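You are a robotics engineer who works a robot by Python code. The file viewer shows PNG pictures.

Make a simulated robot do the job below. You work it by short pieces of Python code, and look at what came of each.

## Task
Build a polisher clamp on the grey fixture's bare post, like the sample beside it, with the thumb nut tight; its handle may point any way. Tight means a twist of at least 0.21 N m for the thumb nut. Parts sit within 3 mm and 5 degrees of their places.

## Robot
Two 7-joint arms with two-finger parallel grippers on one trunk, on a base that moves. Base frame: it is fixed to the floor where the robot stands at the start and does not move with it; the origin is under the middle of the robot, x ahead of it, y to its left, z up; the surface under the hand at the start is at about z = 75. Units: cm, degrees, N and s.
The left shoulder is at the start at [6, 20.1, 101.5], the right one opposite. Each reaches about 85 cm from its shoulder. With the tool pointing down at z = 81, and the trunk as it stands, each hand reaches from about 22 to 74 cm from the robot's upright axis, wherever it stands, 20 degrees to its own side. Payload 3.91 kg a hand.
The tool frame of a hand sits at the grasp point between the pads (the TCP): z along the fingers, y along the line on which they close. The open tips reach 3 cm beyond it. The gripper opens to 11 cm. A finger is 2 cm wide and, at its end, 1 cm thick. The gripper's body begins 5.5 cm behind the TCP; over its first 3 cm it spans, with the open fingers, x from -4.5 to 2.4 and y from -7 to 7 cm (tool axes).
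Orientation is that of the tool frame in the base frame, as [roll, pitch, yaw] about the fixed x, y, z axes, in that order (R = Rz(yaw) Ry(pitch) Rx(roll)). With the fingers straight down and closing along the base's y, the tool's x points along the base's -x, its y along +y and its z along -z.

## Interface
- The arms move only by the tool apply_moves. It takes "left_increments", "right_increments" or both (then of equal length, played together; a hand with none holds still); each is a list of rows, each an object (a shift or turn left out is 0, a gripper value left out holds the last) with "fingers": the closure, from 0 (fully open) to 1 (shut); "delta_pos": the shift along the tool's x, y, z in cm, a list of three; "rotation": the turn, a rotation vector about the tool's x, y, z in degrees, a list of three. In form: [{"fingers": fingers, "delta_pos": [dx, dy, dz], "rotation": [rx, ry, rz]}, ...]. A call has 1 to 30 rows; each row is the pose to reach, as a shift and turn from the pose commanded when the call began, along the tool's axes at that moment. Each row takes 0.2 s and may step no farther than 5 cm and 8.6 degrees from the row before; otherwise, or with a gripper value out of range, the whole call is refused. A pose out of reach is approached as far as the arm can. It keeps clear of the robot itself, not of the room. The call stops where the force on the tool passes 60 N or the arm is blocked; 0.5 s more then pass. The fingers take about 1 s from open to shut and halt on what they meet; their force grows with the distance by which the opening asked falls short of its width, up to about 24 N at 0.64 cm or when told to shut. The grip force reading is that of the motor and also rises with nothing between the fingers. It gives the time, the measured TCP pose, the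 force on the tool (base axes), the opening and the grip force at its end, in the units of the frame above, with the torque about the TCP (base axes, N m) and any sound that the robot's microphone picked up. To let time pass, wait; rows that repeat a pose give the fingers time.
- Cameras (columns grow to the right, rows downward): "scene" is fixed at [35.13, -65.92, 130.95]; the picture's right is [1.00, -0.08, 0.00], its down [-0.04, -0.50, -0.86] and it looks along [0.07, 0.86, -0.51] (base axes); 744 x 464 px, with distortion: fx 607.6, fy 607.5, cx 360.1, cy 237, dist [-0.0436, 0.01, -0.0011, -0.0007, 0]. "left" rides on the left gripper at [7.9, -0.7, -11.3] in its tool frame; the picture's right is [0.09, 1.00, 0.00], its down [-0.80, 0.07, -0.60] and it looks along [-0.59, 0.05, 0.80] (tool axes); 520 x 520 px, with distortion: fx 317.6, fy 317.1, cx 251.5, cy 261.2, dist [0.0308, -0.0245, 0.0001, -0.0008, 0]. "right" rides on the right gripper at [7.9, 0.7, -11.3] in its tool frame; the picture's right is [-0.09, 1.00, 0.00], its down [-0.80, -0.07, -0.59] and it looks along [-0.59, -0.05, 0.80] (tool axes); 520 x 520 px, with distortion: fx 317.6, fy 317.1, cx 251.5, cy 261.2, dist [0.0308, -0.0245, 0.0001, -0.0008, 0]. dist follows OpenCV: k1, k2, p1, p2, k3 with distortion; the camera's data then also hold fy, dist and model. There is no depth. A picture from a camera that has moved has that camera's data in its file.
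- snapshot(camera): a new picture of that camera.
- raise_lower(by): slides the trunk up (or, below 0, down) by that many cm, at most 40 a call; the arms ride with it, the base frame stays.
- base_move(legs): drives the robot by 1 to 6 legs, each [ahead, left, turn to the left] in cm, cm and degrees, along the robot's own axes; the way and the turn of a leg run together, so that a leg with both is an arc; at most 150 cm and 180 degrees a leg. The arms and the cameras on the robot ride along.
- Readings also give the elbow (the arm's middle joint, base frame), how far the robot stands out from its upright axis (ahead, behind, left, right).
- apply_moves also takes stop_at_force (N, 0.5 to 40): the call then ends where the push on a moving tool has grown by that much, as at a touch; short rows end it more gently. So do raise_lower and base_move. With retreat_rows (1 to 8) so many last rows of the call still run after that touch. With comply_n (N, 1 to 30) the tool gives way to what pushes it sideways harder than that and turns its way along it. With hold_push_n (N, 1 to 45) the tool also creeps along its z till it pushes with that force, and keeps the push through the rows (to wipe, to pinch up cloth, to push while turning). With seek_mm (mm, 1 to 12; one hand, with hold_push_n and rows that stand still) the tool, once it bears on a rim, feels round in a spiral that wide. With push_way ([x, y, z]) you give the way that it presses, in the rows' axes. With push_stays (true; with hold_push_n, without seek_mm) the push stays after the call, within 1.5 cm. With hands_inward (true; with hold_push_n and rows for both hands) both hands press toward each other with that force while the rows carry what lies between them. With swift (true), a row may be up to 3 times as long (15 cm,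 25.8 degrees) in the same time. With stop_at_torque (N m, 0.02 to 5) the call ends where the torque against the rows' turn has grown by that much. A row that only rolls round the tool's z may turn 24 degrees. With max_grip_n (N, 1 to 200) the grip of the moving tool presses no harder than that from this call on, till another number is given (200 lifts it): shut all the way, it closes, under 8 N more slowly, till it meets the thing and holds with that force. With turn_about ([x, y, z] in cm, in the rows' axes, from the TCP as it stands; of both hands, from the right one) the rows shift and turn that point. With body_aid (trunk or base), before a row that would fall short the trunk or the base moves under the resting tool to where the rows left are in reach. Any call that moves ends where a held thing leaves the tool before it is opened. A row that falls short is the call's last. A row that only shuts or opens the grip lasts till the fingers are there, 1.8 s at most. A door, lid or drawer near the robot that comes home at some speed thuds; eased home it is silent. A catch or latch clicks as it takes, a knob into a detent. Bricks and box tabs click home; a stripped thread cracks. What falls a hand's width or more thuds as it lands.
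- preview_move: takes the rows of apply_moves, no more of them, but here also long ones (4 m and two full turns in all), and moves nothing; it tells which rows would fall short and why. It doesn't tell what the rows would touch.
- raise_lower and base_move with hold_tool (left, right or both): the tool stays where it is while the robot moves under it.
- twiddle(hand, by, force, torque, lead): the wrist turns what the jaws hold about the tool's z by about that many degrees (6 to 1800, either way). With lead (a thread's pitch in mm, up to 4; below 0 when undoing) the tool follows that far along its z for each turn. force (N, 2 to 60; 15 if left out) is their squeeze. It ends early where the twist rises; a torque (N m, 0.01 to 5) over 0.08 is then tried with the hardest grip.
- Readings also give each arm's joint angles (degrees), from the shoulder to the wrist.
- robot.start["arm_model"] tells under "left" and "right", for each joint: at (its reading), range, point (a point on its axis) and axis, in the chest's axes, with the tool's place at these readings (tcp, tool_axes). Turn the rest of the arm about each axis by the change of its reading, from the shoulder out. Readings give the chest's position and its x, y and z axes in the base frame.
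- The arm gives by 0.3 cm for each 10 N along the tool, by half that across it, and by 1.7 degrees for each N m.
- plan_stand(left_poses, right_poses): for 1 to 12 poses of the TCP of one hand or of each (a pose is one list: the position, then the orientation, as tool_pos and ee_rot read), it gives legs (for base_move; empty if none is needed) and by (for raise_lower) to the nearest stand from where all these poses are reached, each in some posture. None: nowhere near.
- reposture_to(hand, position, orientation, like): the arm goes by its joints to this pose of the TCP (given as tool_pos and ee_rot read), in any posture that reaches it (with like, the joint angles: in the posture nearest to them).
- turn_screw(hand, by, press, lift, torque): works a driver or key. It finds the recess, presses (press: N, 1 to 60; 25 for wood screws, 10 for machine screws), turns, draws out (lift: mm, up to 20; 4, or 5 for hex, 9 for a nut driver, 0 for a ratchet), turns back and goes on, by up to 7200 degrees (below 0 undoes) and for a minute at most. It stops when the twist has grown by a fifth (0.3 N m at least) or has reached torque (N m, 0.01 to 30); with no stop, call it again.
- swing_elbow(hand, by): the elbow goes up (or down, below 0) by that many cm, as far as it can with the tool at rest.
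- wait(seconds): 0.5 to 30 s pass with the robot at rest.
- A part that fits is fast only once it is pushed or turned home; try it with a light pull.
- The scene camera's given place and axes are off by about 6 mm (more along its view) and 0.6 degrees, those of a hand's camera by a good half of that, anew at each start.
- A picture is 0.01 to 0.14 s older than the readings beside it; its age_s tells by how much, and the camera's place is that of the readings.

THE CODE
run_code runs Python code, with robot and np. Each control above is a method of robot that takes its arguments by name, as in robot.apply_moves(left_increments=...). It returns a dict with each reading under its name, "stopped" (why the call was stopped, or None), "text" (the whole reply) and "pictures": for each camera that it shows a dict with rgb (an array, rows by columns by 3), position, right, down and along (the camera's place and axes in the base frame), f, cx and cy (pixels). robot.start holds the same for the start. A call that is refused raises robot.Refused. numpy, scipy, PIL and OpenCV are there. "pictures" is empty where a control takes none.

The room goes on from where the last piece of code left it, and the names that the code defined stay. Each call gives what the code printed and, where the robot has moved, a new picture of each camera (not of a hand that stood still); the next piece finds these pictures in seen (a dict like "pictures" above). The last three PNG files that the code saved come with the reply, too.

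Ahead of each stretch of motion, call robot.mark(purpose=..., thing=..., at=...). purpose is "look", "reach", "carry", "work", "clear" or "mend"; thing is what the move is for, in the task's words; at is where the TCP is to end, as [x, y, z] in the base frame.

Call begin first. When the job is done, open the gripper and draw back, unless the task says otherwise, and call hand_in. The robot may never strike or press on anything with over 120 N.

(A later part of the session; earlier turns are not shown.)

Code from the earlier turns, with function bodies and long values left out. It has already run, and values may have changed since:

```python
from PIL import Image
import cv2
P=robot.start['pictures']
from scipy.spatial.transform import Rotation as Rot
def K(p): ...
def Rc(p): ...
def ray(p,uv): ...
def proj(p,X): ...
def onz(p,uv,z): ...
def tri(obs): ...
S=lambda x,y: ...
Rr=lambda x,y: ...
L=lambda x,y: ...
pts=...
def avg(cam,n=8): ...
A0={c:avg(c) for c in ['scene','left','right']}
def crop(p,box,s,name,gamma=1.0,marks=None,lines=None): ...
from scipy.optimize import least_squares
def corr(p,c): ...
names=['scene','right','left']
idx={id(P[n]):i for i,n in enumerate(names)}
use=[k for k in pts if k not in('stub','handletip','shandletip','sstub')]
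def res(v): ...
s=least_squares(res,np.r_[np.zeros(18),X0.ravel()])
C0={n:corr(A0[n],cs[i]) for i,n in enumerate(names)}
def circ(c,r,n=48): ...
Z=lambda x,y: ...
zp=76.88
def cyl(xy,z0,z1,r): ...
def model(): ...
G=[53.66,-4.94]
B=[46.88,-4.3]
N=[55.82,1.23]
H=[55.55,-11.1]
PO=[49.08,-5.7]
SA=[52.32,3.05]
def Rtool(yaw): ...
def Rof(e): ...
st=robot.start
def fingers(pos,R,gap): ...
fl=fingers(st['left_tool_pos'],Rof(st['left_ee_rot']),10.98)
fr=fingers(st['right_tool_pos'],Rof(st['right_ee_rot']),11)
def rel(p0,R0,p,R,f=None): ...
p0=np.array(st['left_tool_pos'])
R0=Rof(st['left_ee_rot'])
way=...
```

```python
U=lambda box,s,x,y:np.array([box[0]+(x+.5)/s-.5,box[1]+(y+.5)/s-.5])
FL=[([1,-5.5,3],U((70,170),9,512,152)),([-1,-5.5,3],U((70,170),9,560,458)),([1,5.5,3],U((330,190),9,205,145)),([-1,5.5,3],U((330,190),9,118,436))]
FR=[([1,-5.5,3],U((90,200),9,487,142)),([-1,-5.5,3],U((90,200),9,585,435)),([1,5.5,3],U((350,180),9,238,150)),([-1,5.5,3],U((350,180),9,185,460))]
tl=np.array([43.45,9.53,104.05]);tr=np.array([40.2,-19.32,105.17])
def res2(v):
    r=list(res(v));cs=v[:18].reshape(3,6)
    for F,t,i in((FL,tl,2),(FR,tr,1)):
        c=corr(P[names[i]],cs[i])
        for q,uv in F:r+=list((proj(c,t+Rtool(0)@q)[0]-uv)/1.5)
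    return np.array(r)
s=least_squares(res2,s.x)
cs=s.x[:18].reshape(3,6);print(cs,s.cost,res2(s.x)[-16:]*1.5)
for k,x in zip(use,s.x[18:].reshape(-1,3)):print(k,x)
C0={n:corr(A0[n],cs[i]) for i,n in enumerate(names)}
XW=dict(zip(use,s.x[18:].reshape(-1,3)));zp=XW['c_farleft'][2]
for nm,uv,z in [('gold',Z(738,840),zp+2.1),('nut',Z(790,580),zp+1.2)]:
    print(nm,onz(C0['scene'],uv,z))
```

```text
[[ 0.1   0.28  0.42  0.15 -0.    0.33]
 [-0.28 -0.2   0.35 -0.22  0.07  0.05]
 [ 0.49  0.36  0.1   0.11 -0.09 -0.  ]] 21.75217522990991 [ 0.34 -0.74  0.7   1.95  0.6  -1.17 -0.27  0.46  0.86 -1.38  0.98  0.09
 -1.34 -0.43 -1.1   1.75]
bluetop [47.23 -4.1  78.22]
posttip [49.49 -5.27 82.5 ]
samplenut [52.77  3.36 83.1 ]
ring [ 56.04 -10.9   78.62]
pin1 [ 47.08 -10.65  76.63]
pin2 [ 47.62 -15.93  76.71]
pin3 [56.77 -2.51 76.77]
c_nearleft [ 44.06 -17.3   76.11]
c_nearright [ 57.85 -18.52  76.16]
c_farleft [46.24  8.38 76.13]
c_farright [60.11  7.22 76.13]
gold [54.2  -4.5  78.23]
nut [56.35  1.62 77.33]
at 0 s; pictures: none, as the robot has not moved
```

```python
cmd={'p':tl.copy(),'R':Rtool(0),'yaw':0.,'f':0.}
LOG=[]
def show(r):
    print('stopped:',r['stopped'],'| t',r['t'],'pos',r['left_tool_pos'],'rot',r['left_ee_rot'],'F',r['left_force'],'T',r['left_torque'],'gap',r['left_finger_gap'],'gf',r['left_gripper_force'],'j',r['left_joint angles'])
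    LOG.append(r)
def clos(g): return float(np.clip(1-g/11,0,1))
def path(pts_,yaw=None,gap=None,n=None,step=2.5,fs=(0,1),ys=(0,1),rnd=1.5):
    W=[cmd['p']]+[np.array(q,float) for q in pts_]
    D=[W[0]]
    for i in range(1,len(W)-1):
        a,b,c=W[i-1:i+2];ra=min(rnd,np.linalg.norm(a-b)/2);rc=min(rnd,np.linalg.norm(c-b)/2)
        a=b+(a-b)/np.linalg.norm(a-b)*ra;c=b+(c-b)/np.linalg.norm(c-b)*rc
        D+=[(1-t)**2*a+2*t*(1-t)*b+t*t*c for t in np.linspace(0,1,9)]
    D=np.array(D+[W[-1]]);s_=np.r_[0,np.cumsum(np.linalg.norm(np.diff(D,axis=0),axis=1))]
    yaw=cmd['yaw'] if yaw is None else yaw
    if n is None:n=int(np.ceil(max(s_[-1]*1.5/step,abs(yaw-cmd['yaw'])*1.55/8.3/(ys[1]-ys[0]),2)))
    rows=[];sm=lambda t:(lambda u:u*u*(3-2*u))(np.clip(t,0,1))
    for i in range(1,n+1):
        t=i/n;u=sm(t)
        p=np.array([np.interp(u*s_[-1],s_,D[:,k]) for k in range(3)])
        y=cmd['yaw']+(yaw-cmd['yaw'])*sm((t-ys[0])/(ys[1]-ys[0]))
        f=None if gap is None else cmd['f']+(clos(gap)-cmd['f'])*np.clip((t-fs[0])/(fs[1]-fs[0]),0,1)
        rows.append(rel(cmd['p'],cmd['R'],p,Rtool(y),f))
    return rows,W[-1],yaw
def go(pts_,yaw=None,gap=None,n=None,step=2.5,fs=(0,1),ys=(0,1),rnd=1.5,**kw):
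    rows,p,y=path(pts_,yaw,gap,n,step,fs,ys,rnd)
    r=robot.apply_moves(left_increments=rows,**kw)
    cmd.update(p=p,yaw=y,R=Rtool(y))
    if gap is not None:cmd['f']=clos(gap)
    if r['stopped']:cmd['p']=np.array(r['left_tool_pos'],float)
    show(r);print('cmd',cmd['p'])
    return r
robot.mark(purpose='reach',thing='gold collar',at=[54.2,-4.5,88.0])
r=go([[54.2,-4.5,92],[54.2,-4.5,88.0]],yaw=-26,gap=4.4,step=3.5,fs=(0,.8),rnd=3)
print(r['text'])
A1=avg('left');S1=avg('scene',2)
print(A1['position'],r['pictures']['left']['position'],A1['position']-Rtool(-26)@[7.9,-.7,-11.3])
crop(A1,(100,0,400,300),4,'a.png',.8)
```

```text
stopped: None | t 3.2 pos [54.22, -4.53, 88.18] rot [179.9, -0.2, 153.9] F [0.1, 0.2, 0.0] T [0.04, 0.01, 0.01] gap 4.4 gf 0.0 j [-25.1, 60.3, 5.5, 66.1, -24.8, 65.8, 14.9]
cmd [54.2 -4.5 88. ]
t: 3.2
left_tool_pos: [54.22, -4.53, 88.18]
left_ee_rot: [179.9, -0.2, 153.9]
left_force: [0.1, 0.2, 0.0]
left_torque: [0.04, 0.01, 0.01]
left_finger_gap: 4.4
left_gripper_force: 0.0
left_joint angles: [-25.1, 60.3, 5.5, 66.1, -24.8, 65.8, 14.9]
left_elbow: [32.38, 14.13, 121.76]
right_tool_pos: [40.14, -19.37, 105.14]
right_ee_rot: [179.9, -0.1, -180.0]
right_force: [0.0, 0.8, 0.1]
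right_torque: [-0.01, -0.04, 0.03]
right_finger_gap: 11.0
right_gripper_force: 0.0
right_joint angles: [-9.9, 10.1, 5.9, 100.2, -20.9, 76.3, 21.9]
right_elbow: [11.68, -30.29, 132.87]
left joints allow a turn about the tool's z of: [200.0, -200.0]
trunk travel left (down, up): [-45.9, 13.1]
robot x, y, heading: [-0.06, -0.34, -0.0]
stands out: [59.6, 28.7, 29.4, 37.7]
chest position: [0.2, 0.02, 101.59]
chest axes: [[1.0, 0.0, -0.002], [0.0, 1.0, 0.0007], [0.002, -0.0007, 1.0]]
Traceback (most recent call last):
  File "code9", line 38, in <module>
    print(A1['position'],r['pictures']['left']['position'],A1['position']-Rtool(-26)@[7.9,-.7,-11.3])
                         ~~~~~~~~~~~~~^^^^^^^^
KeyError: 'left'
at 3 s; pictures: scene, left
```

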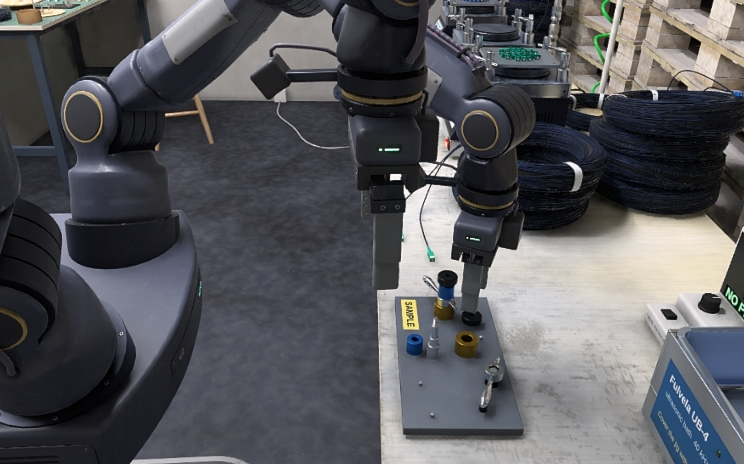

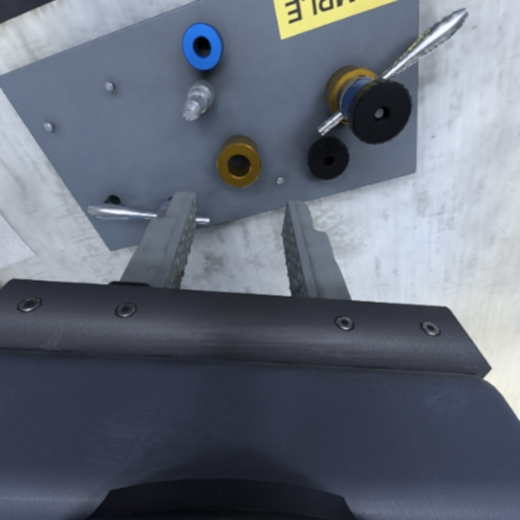

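```python
print(A1['position'],A1['position']-Rtool(-26)@[7.9,-.7,-11.3], seen['left']['position'])
print(Rc(A1)@Rtool(-26)*100,Rc(A0['left'])@Rtool(0)*100)
crop(A1,(160,10,290,200),6,'a.png',.8)
crop(A1,(290,0,480,200),6,'b.png',.6)
crop(A1,(0,60,220,260),5,'c.png',.8)
```

```text
[47.01 -1.68 99.28] [54.42 -4.51 87.98] [47.01 -1.68 99.28]
[[  8.76  99.62  -0.07]
 [-80.26   7.02 -59.24]
 [-59.01   5.24  80.56]] [[  8.88  99.6   -0.07]
 [-80.14   7.1  -59.4 ]
 [-59.16   5.33  80.45]]
at 3 s; pictures: a.png, b.png, c.png
```

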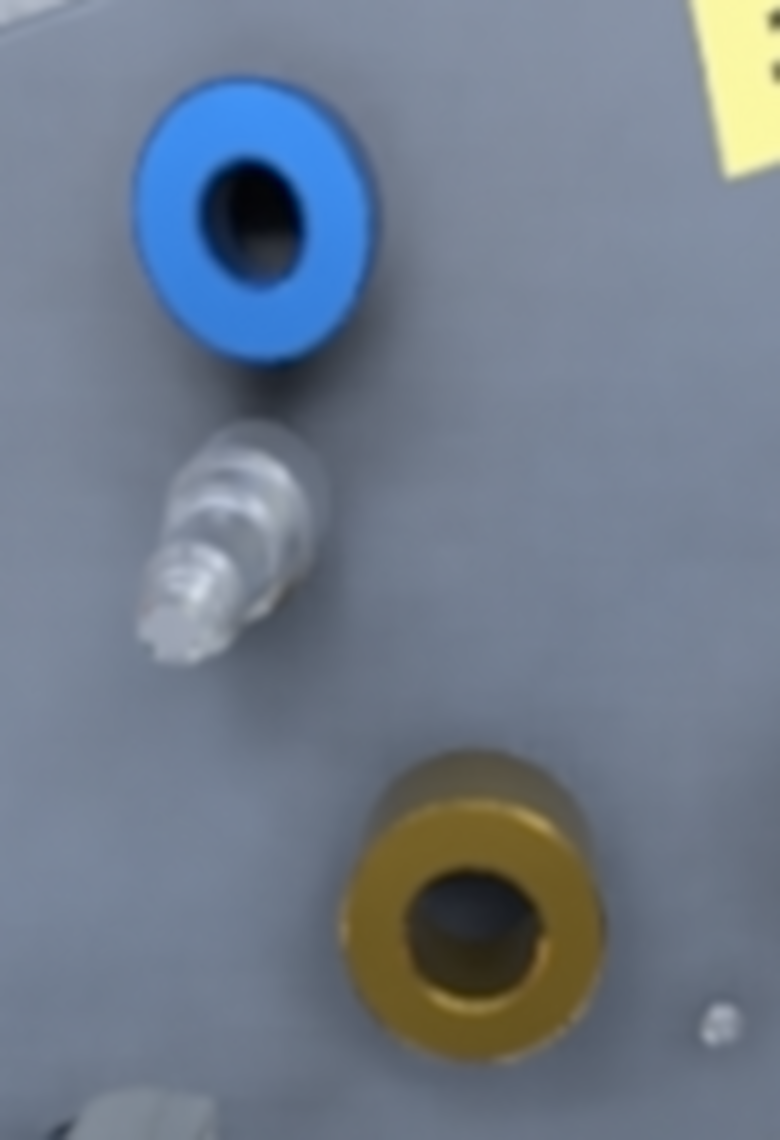

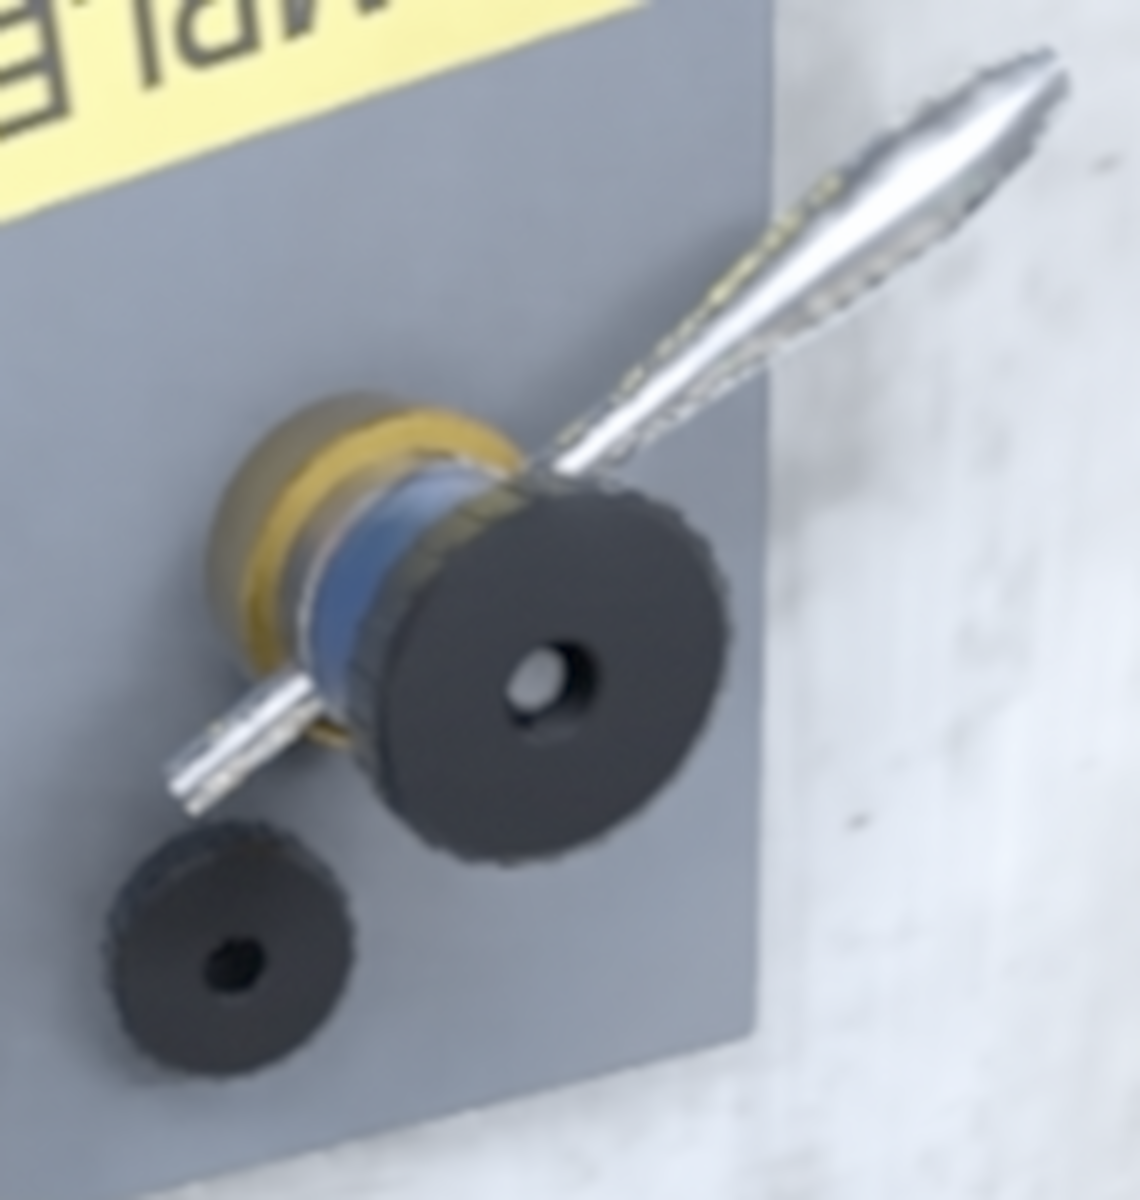

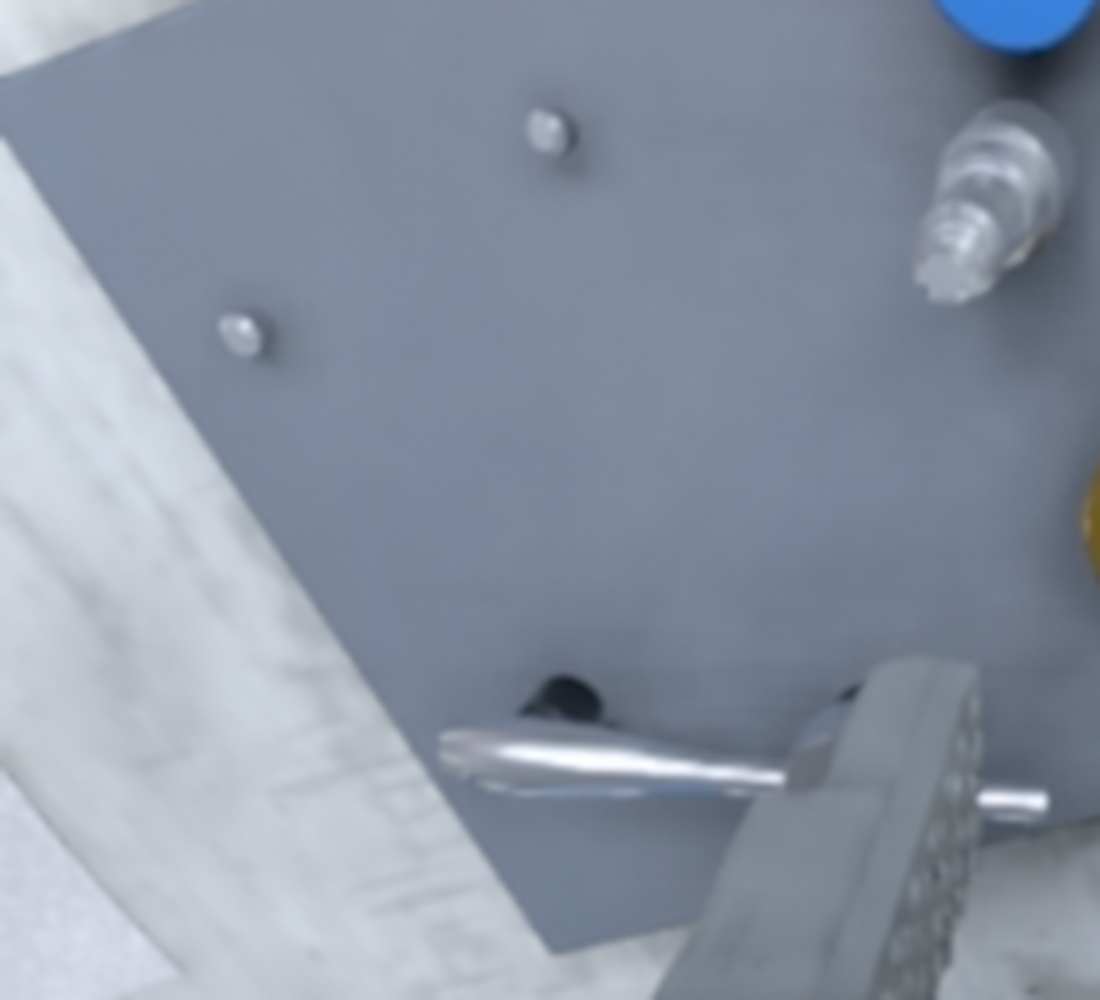

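```python
from scipy.ndimage import map_coordinates,gaussian_filter
Rn=Rc(A0['left'])@Rtool(0); tn=np.array([7.9,-.7,-11.3])
def lcam(pic,pos,yaw,he,e=np.zeros(6)):
    Rt=Rot.from_rotvec(np.radians(e[3:])).as_matrix()@Rtool(yaw)
    q=dict(pic);q['position']=np.array(pos)+e[:3]+Rt@tn
    q['right'],q['down'],q['along']=Rn@Rt.T
    return corr(q,he)
V={'L0':(A0['left'],tl.copy(),0.),'L1':(A1,cmd['p'].copy(),-26.)}
OB=[]
for k in use:
    for p,uv in pts[k]: OB.append((k,{0:'S',1:'R',2:'L0'}[idx[id(p)]],np.array(uv),.4))
OB+=[('goldtop','S',np.array(Z(738,840)),.4),('nuttop','S',np.array(Z(791,581)),.4),
('bluetop','L1',U((160,10),6,252,222),.4),('goldtop','L1',U((160,10),6,473,936),.4),('posttip','L1',U((160,10),6,172,634),.5),('pin3','L1',U((160,10),6,720,1029),.5),
('samplenut','L1',U((290,0),6,555,692),.4),('nuttop','L1',U((290,0),6,235,966),.4),('c_farright','L1',U((290,0),6,753,1033),.4),
('pin1','L1',U((0,60),5,547,131),.4),('pin2','L1',U((0,60),5,239,335),.4),('c_nearright','L1',U((0,60),5,553,954),.4),
('handletip','L1',U((0,60),5,440,752),.8),('stub','L1',U((0,60),5,1047,805),.8),('shandletip','L1',U((290,0),6,1062,62),.8),('sstub','L1',U((290,0),6,178,792),.8)]
for k in('stub','handletip','shandletip','sstub'):
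    for p,uv in pts[k]: OB.append((k,{0:'S',1:'R',2:'L0'}[idx[id(p)]],np.array(uv),1.2))
    XW[k]=tri(pts[k])[0]
XW['goldtop']=np.array([54.2,-4.5,78.2]);XW['nuttop']=np.array([56.35,1.6,77.3])
crop(A1,(165,180,325,300),7,'a.png',.8)
crop(A1,(265,0,425,50),7,'b.png',.8)
crop(S1,(440,245,510,365),9,'c.png',.7)
```

```text
at 3 s; pictures: a.png, b.png, c.png
```

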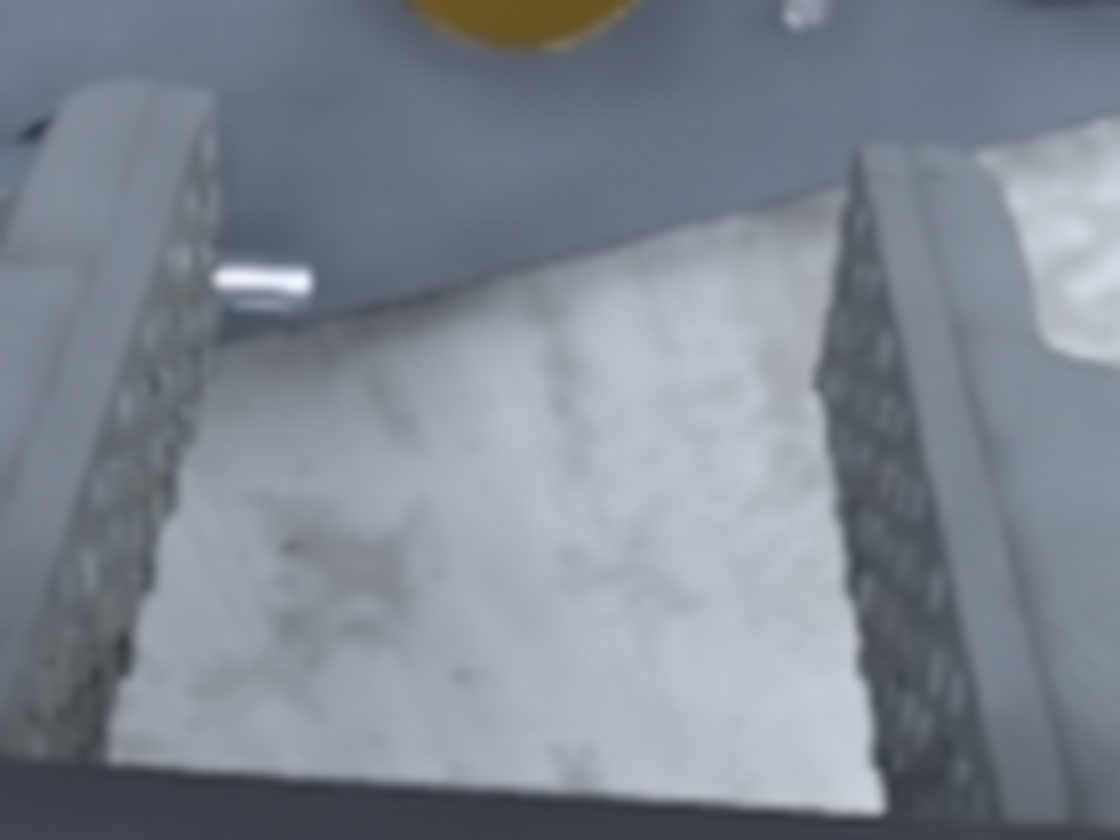

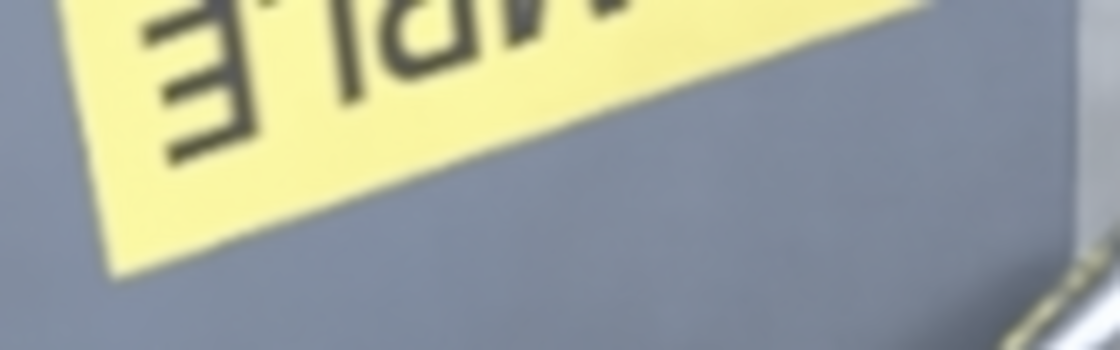

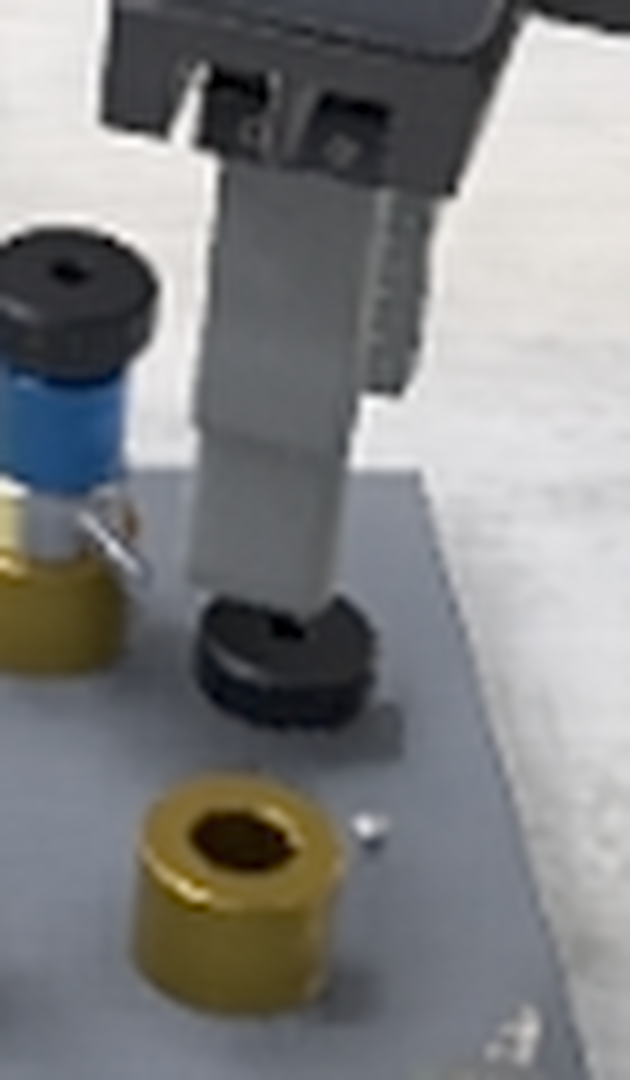

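```python
FL2=FL+[([1,-2.2,3],U((165,180),7,216,92)),([-1,-2.2,3],U((165,180),7,220,335)),([1,2.2,3],U((165,180),7,858,145)),([-1,2.2,3],U((165,180),7,814,380))]
FS=[('L1',[-1,2.2,3],U((440,245),9,404,396)),('L1',[1,-2.5,3],U((440,245),9,188,575))]
def bundle(verbose=True):
    global CAM,he,XW,zp,EV
    ks=sorted({o[0] for o in OB});vs=list(V)
    def unpack(v):
        he=v[:6];e=v[20:20+6*len(vs)].reshape(-1,6);X=dict(zip(ks,v[20+6*len(vs):].reshape(-1,3)))
        cam={'S':corr(A0['scene'],v[6:12]),'R':corr(A0['right'],v[12:18])}
        for n,ee in zip(vs,e):cam[n]=lcam(*V[n],he,ee)
        return he,e,X,cam
    def f(v):
        he,e,X,cam=unpack(v);r=[]
        for n in cam:
            o=[q for q in OB if q[1]==n]
            if o:r+=list(((proj(cam[n],[X[q[0]] for q in o])-np.array([q[2] for q in o]))/np.array([[q[3]] for q in o])).ravel())
        fx=lambda q:np.array([q[0]*(1+v[18]),q[1]+np.sign(q[1])*v[19],q[2]])
        c=lcam(A0['left'],np.zeros(3),0,he)
        r+=list(((proj(c,[Rtool(0)@fx(q) for q,uv in FL2])-np.array([uv for q,uv in FL2]))/1.).ravel())
        r+=list(((proj(cam['R'],[tr+Rtool(0)@fx(q) for q,uv in FR])-np.array([uv for q,uv in FR]))/2.5).ravel())
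        for n,q,uv in FS:r+=list((proj(cam['S'],V[n][1]+Rtool(V[n][2])@q)[0]-uv)/1.)
        r+=list(he/.35)+list(v[6:12]/[.6,.6,.9,.6,.6,.6])+list(v[12:18]/.35)+list(v[18:20]/.1)
        for n,ee in zip(vs,e):r+=list(ee/[.04,.04,.04,.1,.1,.1])
        zc=np.array([X[k][2] for k in ks if k.startswith('c_')]);r+=list((zc-zc.mean())/.03)
        return np.array(r)
    s=least_squares(f,np.r_[np.zeros(20+6*len(vs)),np.ravel([XW[k] for k in ks])])
    he,e,X,CAM=unpack(s.x);XW.update(X);zp=np.mean([X[k][2] for k in ks if k.startswith('c_')]);EV=dict(zip(vs,e))
    print('cost',s.cost,'he',he,'fing',s.x[18:20],'zp',zp);print(e)
    if verbose:
        for k in ks:print(k,X[k],[(o[1],np.round(proj(CAM[o[1]],X[k])[0]-o[2],1).tolist()) for o in OB if o[0]==k])
bundle()
def topview(cam,c,z,half,name,ppc=150,gamma=.8,circles=(),pic=None):
    n=int(2*half*ppc);g=(np.arange(n)-n/2+.5)/ppc
    xx,yy=np.meshgrid(g,g)
    Pw=np.c_[c[0]+xx.ravel(),c[1]-yy.ravel(),np.full(n*n,z)]
    cc=(Pw-cam['position'])@Rc(cam).T;x=cc[:,0]/cc[:,2];y=cc[:,1]/cc[:,2];k1,k2,p1,p2,_=cam['dist'];r2=x*x+y*y;d=1+k1*r2+k2*r2*r2
    u=cam['f']*(x*d+2*p1*x*y+p2*(r2+2*x*x))+cam['cx'];v=cam['fy']*(y*d+p1*(r2+2*y*y)+2*p2*x*y)+cam['cy']
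    a=cv2.remap(np.asarray((pic or cam)['rgb'],np.float32),u.reshape(n,n).astype(np.float32),v.reshape(n,n).astype(np.float32),cv2.INTER_CUBIC)
    a=(255*(np.clip(a,0,255)/255)**gamma).astype(np.uint8).copy()
    for (cx,cy,rr) in circles: cv2.circle(a,(int(((cx-c[0])*ppc+n/2-.5)*16),int((-(cy-c[1])*ppc+n/2-.5)*16)),int(rr*ppc*16),(255,0,0),1,cv2.LINE_AA,4)
    if name:Image.fromarray(a).save(name)
    return a
G=XW['goldtop'];B=XW['bluetop'];PO=XW['posttip'];N=XW['nuttop']
t=[topview(CAM['L1'],X,X[2],1.8,None,circles=[(X[0],X[1],r_) for r_ in rs]) for X,rs in((G,(1.5,.8)),(B,(1.1,.45)),(PO,(.25,)),(N,(1.4,.3)))]
Image.fromarray(np.vstack([np.hstack(t[:2]),np.hstack(t[2:])])).save('a.png')
m=cyl(PO[:2],zp,zp+2.,.75)+cyl(PO[:2],zp+2.,zp+3.2,.55)+cyl(PO[:2],zp+3.2,zp+5.1,.4)+cyl(PO[:2],zp+5.1,PO[2],.3)+cyl(G[:2],zp,G[2],1.5)+cyl(B[:2],zp,B[2],1.1)+cyl(N[:2],zp,N[2],1.4)
crop(CAM['S'],(400,300,490,365),13,'b.png',.7,lines=[proj(CAM['S'],l) for l in m])
crop(A1,(175,70,225,130),18,'c.png',1.2,lines=[proj(CAM['L1'],l) for l in m])
print(np.linalg.norm((PO-B)[:2]))
```

```text
cost 22.429073447452264 he [ 0.51  0.33 -0.12 -0.04 -0.15 -0.  ] fing [-0.03  0.09] zp 76.27296963385614
[[ 0.   -0.01 -0.01 -0.01  0.02 -0.01]
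 [ 0.    0.02  0.01  0.03 -0.03 -0.02]]
bluetop [47.08 -4.08 78.34] [('S', [0.2, 0.2]), ('R', [0.1, 0.3]), ('L0', [0.2, 0.0]), ('L1', [-0.2, -0.2])]
c_farleft [46.05  8.4  76.27] [('S', [-0.1, -0.1]), ('R', [-0.1, -0.4]), ('L0', [-0.1, 0.5])]
c_farright [59.87  7.21 76.27] [('S', [-0.0, 0.0]), ('L0', [-0.2, -0.4]), ('L1', [0.2, 0.2])]
c_nearleft [ 43.89 -17.31  76.27] [('S', [0.1, 0.0]), ('R', [0.2, 0.2]), ('L0', [-0.1, -0.2])]
c_nearright [ 57.68 -18.52  76.28] [('S', [0.1, 0.1]), ('R', [-0.1, 0.1]), ('L0', [0.2, -0.1]), ('L1', [-0.0, -0.0])]
goldtop [53.93 -4.68 78.51] [('S', [-0.3, 0.1]), ('L1', [0.0, 0.1])]
handletip [ 53.19 -16.43  78.24] [('L1', [0.3, 0.4]), ('S', [-0.6, -0.3]), ('R', [-0.5, -0.6]), ('L0', [-0.2, -0.8])]
nuttop [56.04  1.16 77.82] [('S', [0.1, -0.0]), ('L1', [-0.0, -0.0])]
pin1 [ 46.89 -10.65  76.78] [('S', [-0.0, -0.1]), ('R', [0.1, -0.1]), ('L0', [0.1, -0.3]), ('L1', [-0.0, 0.2])]
pin2 [ 47.45 -15.93  76.85] [('S', [-0.0, -0.1]), ('R', [-0.2, -0.1]), ('L0', [0.2, 0.2]), ('L1', [-0.1, -0.0])]
pin3 [56.6  -2.51 76.91] [('S', [0.3, -0.1]), ('L0', [-0.1, -0.1]), ('L1', [-0.0, -0.2])]
posttip [49.37 -5.33 82.65] [('S', [0.3, 0.2]), ('L0', [-0.6, 0.5]), ('L1', [0.3, -0.6])]
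ring [ 55.87 -10.9   78.75] [('S', [-0.2, 0.0]), ('R', [-0.1, -0.3]), ('L0', [0.0, 0.5])]
samplenut [52.6   3.4  83.23] [('S', [-0.2, -0.0]), ('R', [0.2, 0.3]), ('L0', [0.3, -0.4]), ('L1', [-0.2, 0.1])]
shandletip [50.4   9.16 79.3 ] [('L1', [0.2, 0.1]), ('S', [0.3, -0.3]), ('R', [-0.7, -0.3]), ('L0', [-0.3, -0.7])]
sstub [53.48  0.84 79.33] [('L1', [0.0, 0.1]), ('S', [-0.0, -0.3]), ('R', [-0.2, 0.3]), ('L0', [0.1, -0.6])]
stub [57.13 -8.4  78.33] [('L1', [0.2, 0.2]), ('S', [-0.5, -0.3]), ('R', [-0.8, -0.5])]
2.604923401080235
at 3 s; pictures: a.png, b.png, c.png
```

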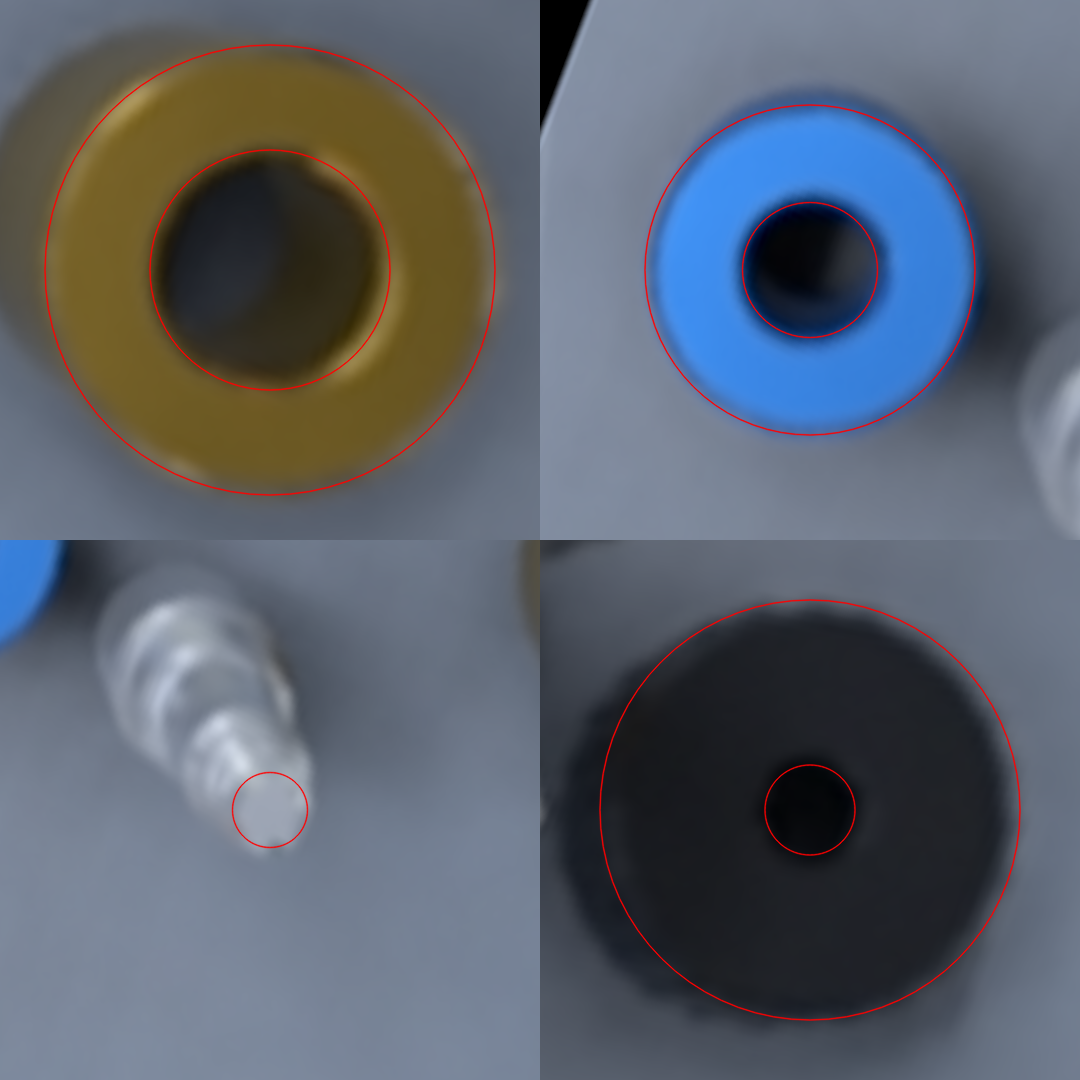

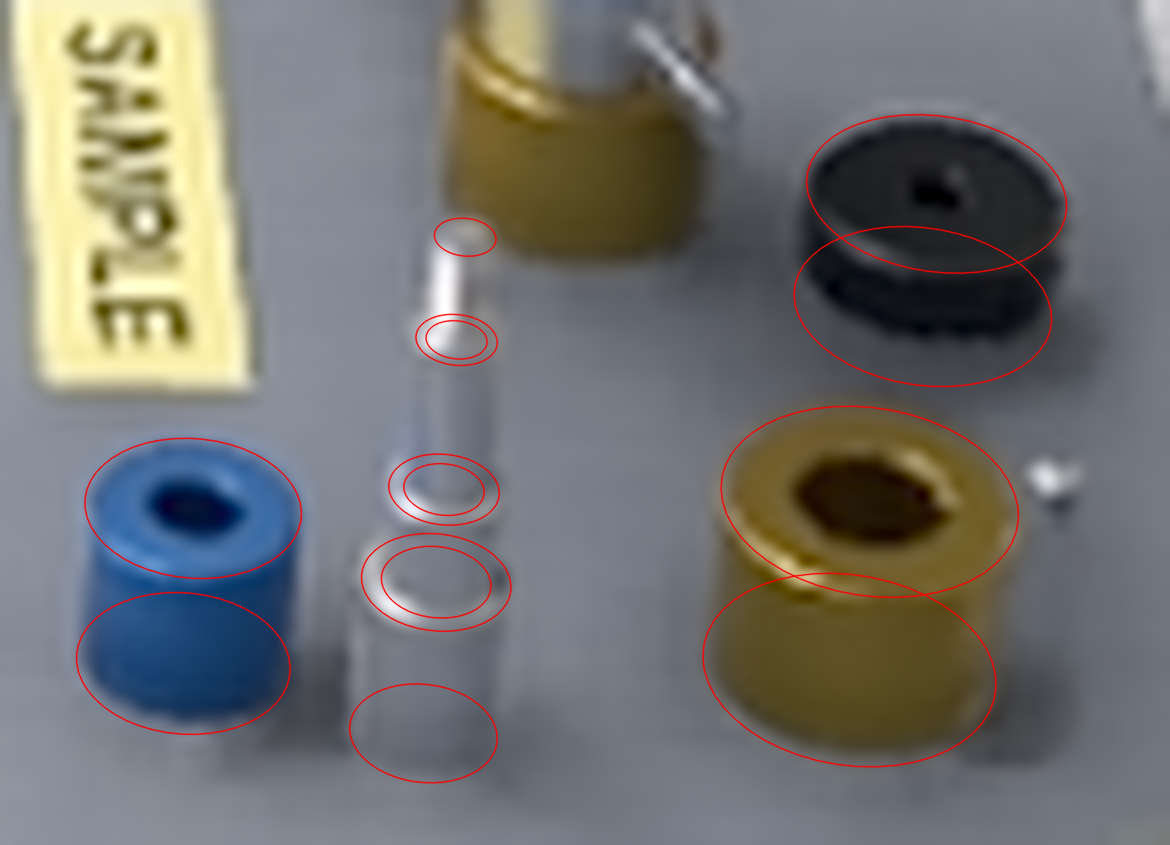

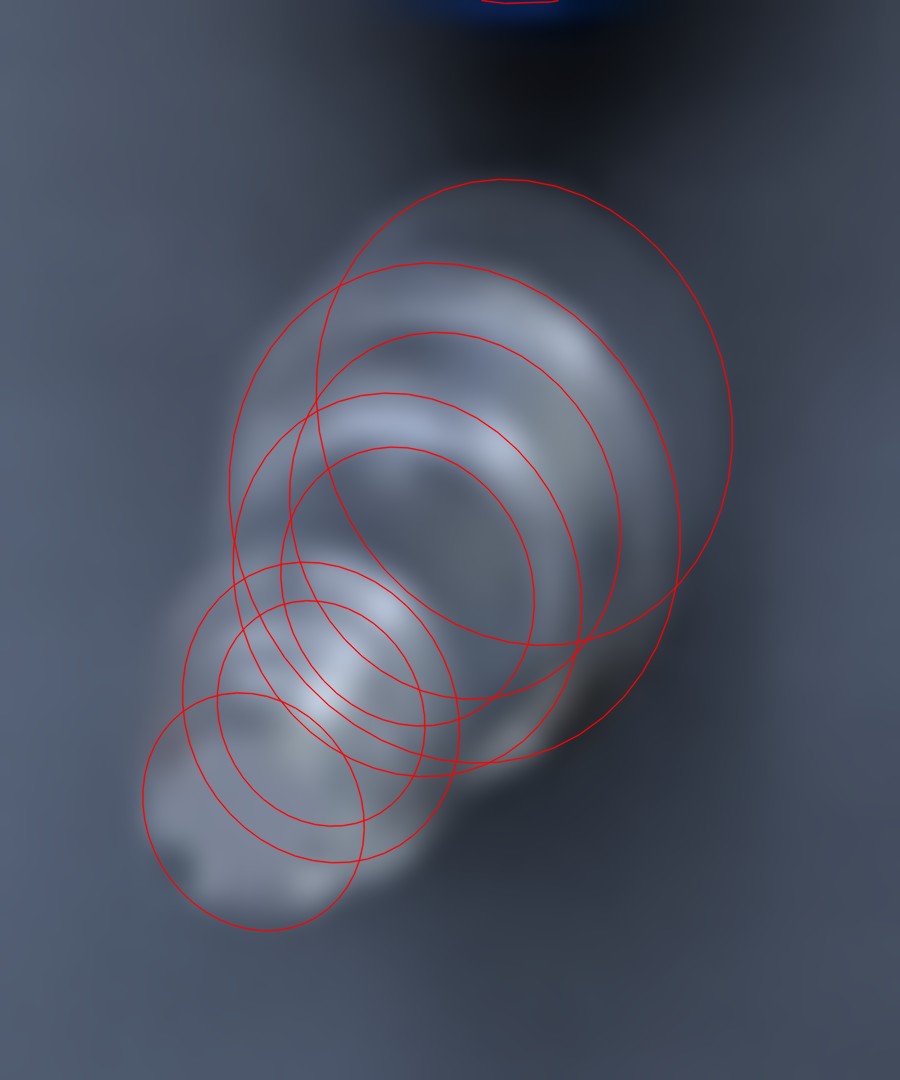

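```python
robot.mark(purpose='reach',thing='gold collar',at=[53.94,-4.68,80.1])
r=go([[53.94,-4.68,84],[53.94,-4.68,80.1]],step=1.8)
A2=avg('left');S2=avg('scene',2);V['L2']=(A2,cmd['p'].copy(),-26.)
c2=lcam(*V['L2'],he)
print(A2['position']-Rtool(-26)@tn)
crop(A2,(130,0,400,300),4,'a.png',.8,lines=[proj(c2,l) for l in m])
crop(S2,(400,270,510,380),9,'b.png',.7)
```

```text
stopped: None | t 4.9 pos [53.94, -4.62, 80.04] rot [179.9, -0.2, 153.9] F [0.7, -0.1, -0.9] T [0.01, 0.02, -0.03] gap 4.4 gf 0.1 j [-23.6, 67.3, 3.7, 68.2, -26.2, 56.5, 16.2]
cmd [53.94 -4.68 80.1 ]
[54.12 -4.6  80.13]
at 5 s; pictures: scene, left, a.png, b.png
```

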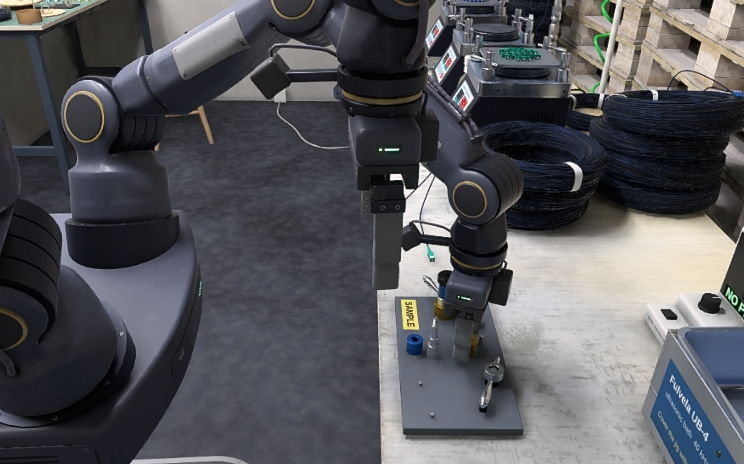

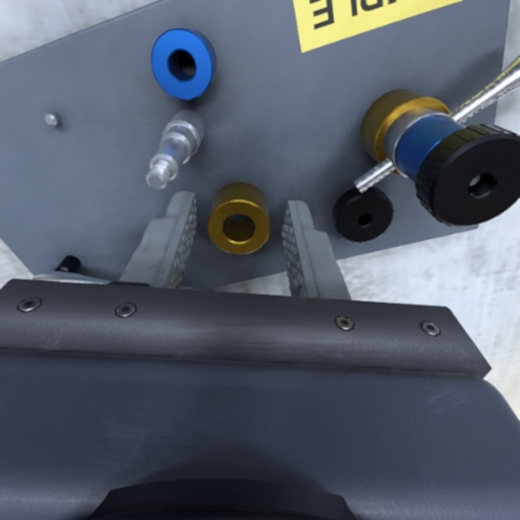

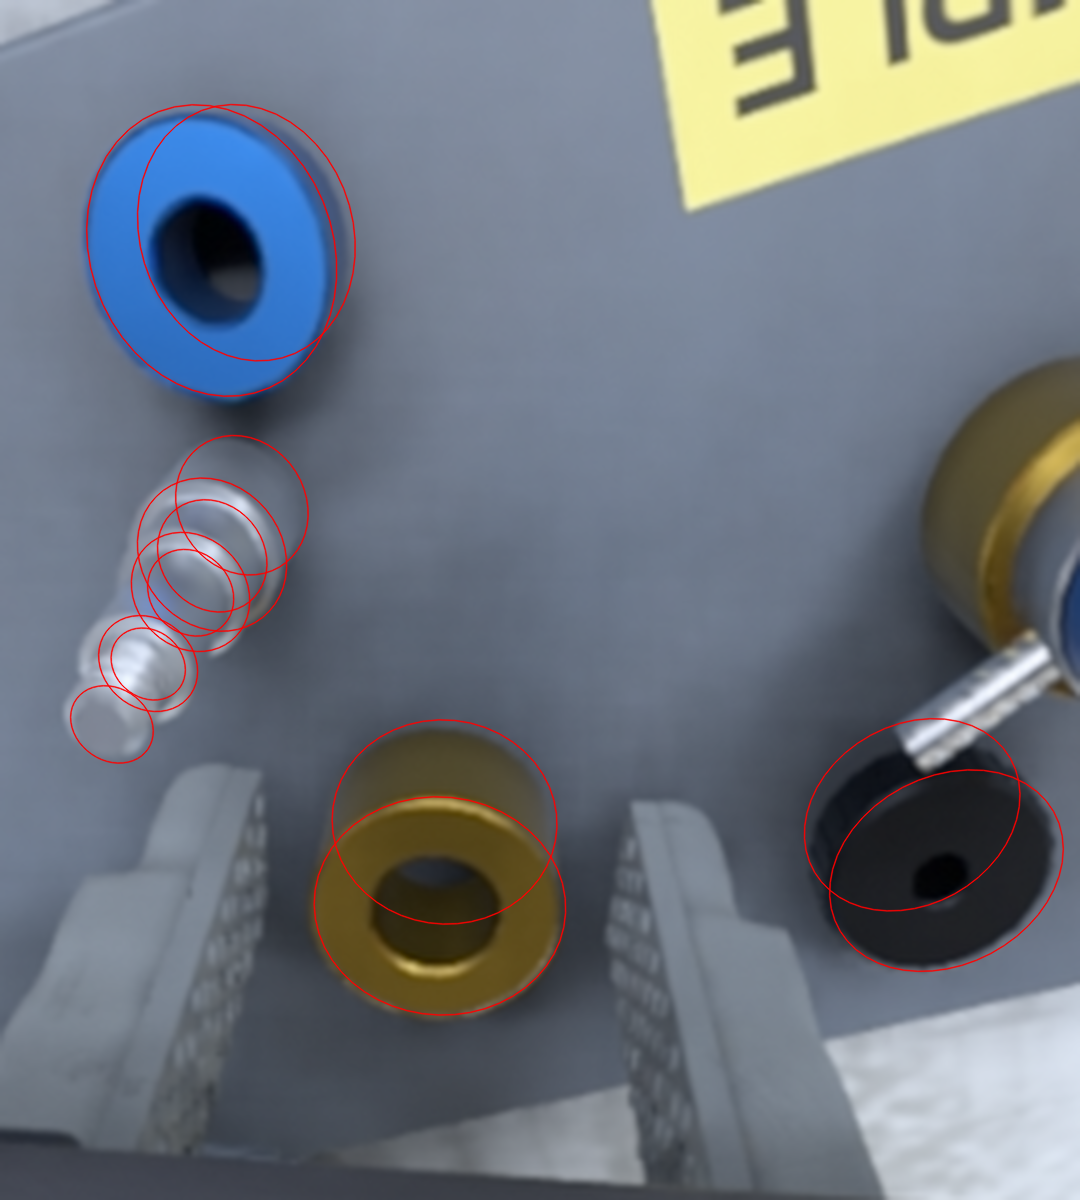

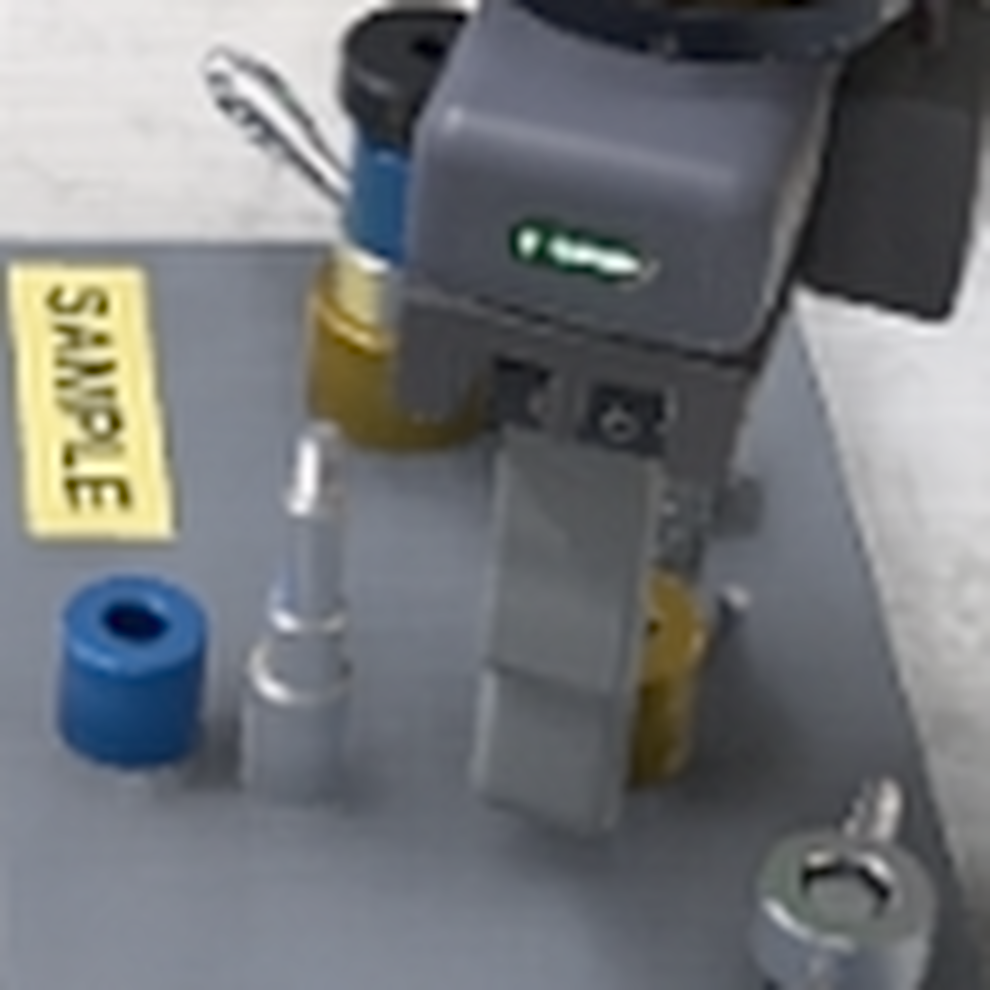

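```python
def fitcirc(cam,c,z,r0,w=.15,arc=(0,360),ch=None,sign=0,fixr=False,pic=None):
    img=np.asarray((pic or cam)['rgb'],float);c=np.array(c[:2],float);r=r0
    for it in range(3):
        Q=[]
        for a in np.radians(np.arange(arc[0],arc[1],5.)):
            rr=np.linspace(r-w,r+w,61);d=np.array([np.cos(a),np.sin(a)])
            uv=proj(cam,np.c_[c+rr[:,None]*d,np.full(61,z)])
            pr=np.array([map_coordinates(img[...,k],[uv[:,1],uv[:,0]],order=1) for k in range(3)]).T
            pr=gaussian_filter(pr,(4,0),mode='nearest');g=np.gradient(pr,axis=0)
            g=np.linalg.norm(g,axis=1) if ch is None else (g@np.array(ch))*(sign or 1)
            Q.append(c+rr[np.argmax(g)]*d)
        Q=np.array(Q)
        s=least_squares(lambda v:np.linalg.norm(Q-v[:2],axis=1)-(r0 if fixr else v[2]),[*c,r],loss='cauchy',f_scale=.015)
        c=s.x[:2];r=r0 if fixr else s.x[2]
    return np.r_[c,z],r,np.median(np.abs(s.fun))
np.set_printoptions(precision=3,suppress=True)
OB=[o for o in OB if not(o[0] in('bluetop','goldtop') and o[1]=='L1')]
for n,cam in(('L1',CAM['L1']),('L2',c2)):
    a=fitcirc(cam,B,B[2],1.04,ch=[0,1,1],sign=-1);b=fitcirc(cam,B,B[2],.5,ch=[0,1,1]);g=fitcirc(cam,G,G[2],.78,ch=[1,0,-1]);g2=fitcirc(cam,G,G[2],1.5,ch=[1,0,-1],sign=-1)
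    print(n,a,b,g,g2,sep='\n')
    OB+=[('bluetop',n,proj(cam,(a[0]+b[0])/2)[0],.25),('goldtop',n,proj(cam,(g[0]+g2[0])/2)[0],.35)]
u2=lambda x,y:U((130,0),4,x,y)
OB+=[('label','L1',U((265,0),7,112,283),.3),('label','L2',u2(687,213),.3),('label','L0',L(833,346)[1],.5),('label','S',Z(215,743),.6),('label','R',Rr(774,226)[1],.6)]
XW['label']=onz(c2,u2(687,213),zp)
crop(A2,(135,100,215,200),12,'a.png',1.2)
crop(A2,(325,160,520,250),6,'b.png',.5)
crop(A2,(30,100,80,140),12,'c.png',1)
```

```text
L1
(array([47.119, -4.08 , 78.336]), np.float64(1.0457736347969684), np.float64(0.005021462951741107))
(array([47.103, -4.083, 78.336]), np.float64(0.4903669070039525), np.float64(0.009287660851047042))
(array([53.9  , -4.675, 78.51 ]), np.float64(0.7451729415444198), np.float64(0.010049338465618507))
(array([53.919, -4.67 , 78.51 ]), np.float64(1.4888608329615431), np.float64(0.009898060126329211))
L2
(array([47.115, -4.139, 78.336]), np.float64(1.0430773469289454), np.float64(0.005082161796250206))
(array([47.1  , -4.142, 78.336]), np.float64(0.49489469376192907), np.float64(0.008723779622493377))
(array([53.907, -4.726, 78.51 ]), np.float64(0.7622281937480904), np.float64(0.009403382485433653))
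(array([53.924, -4.724, 78.51 ]), np.float64(1.504996709209886), np.float64(0.009561577007257571))
at 5 s; pictures: a.png, b.png, c.png
```

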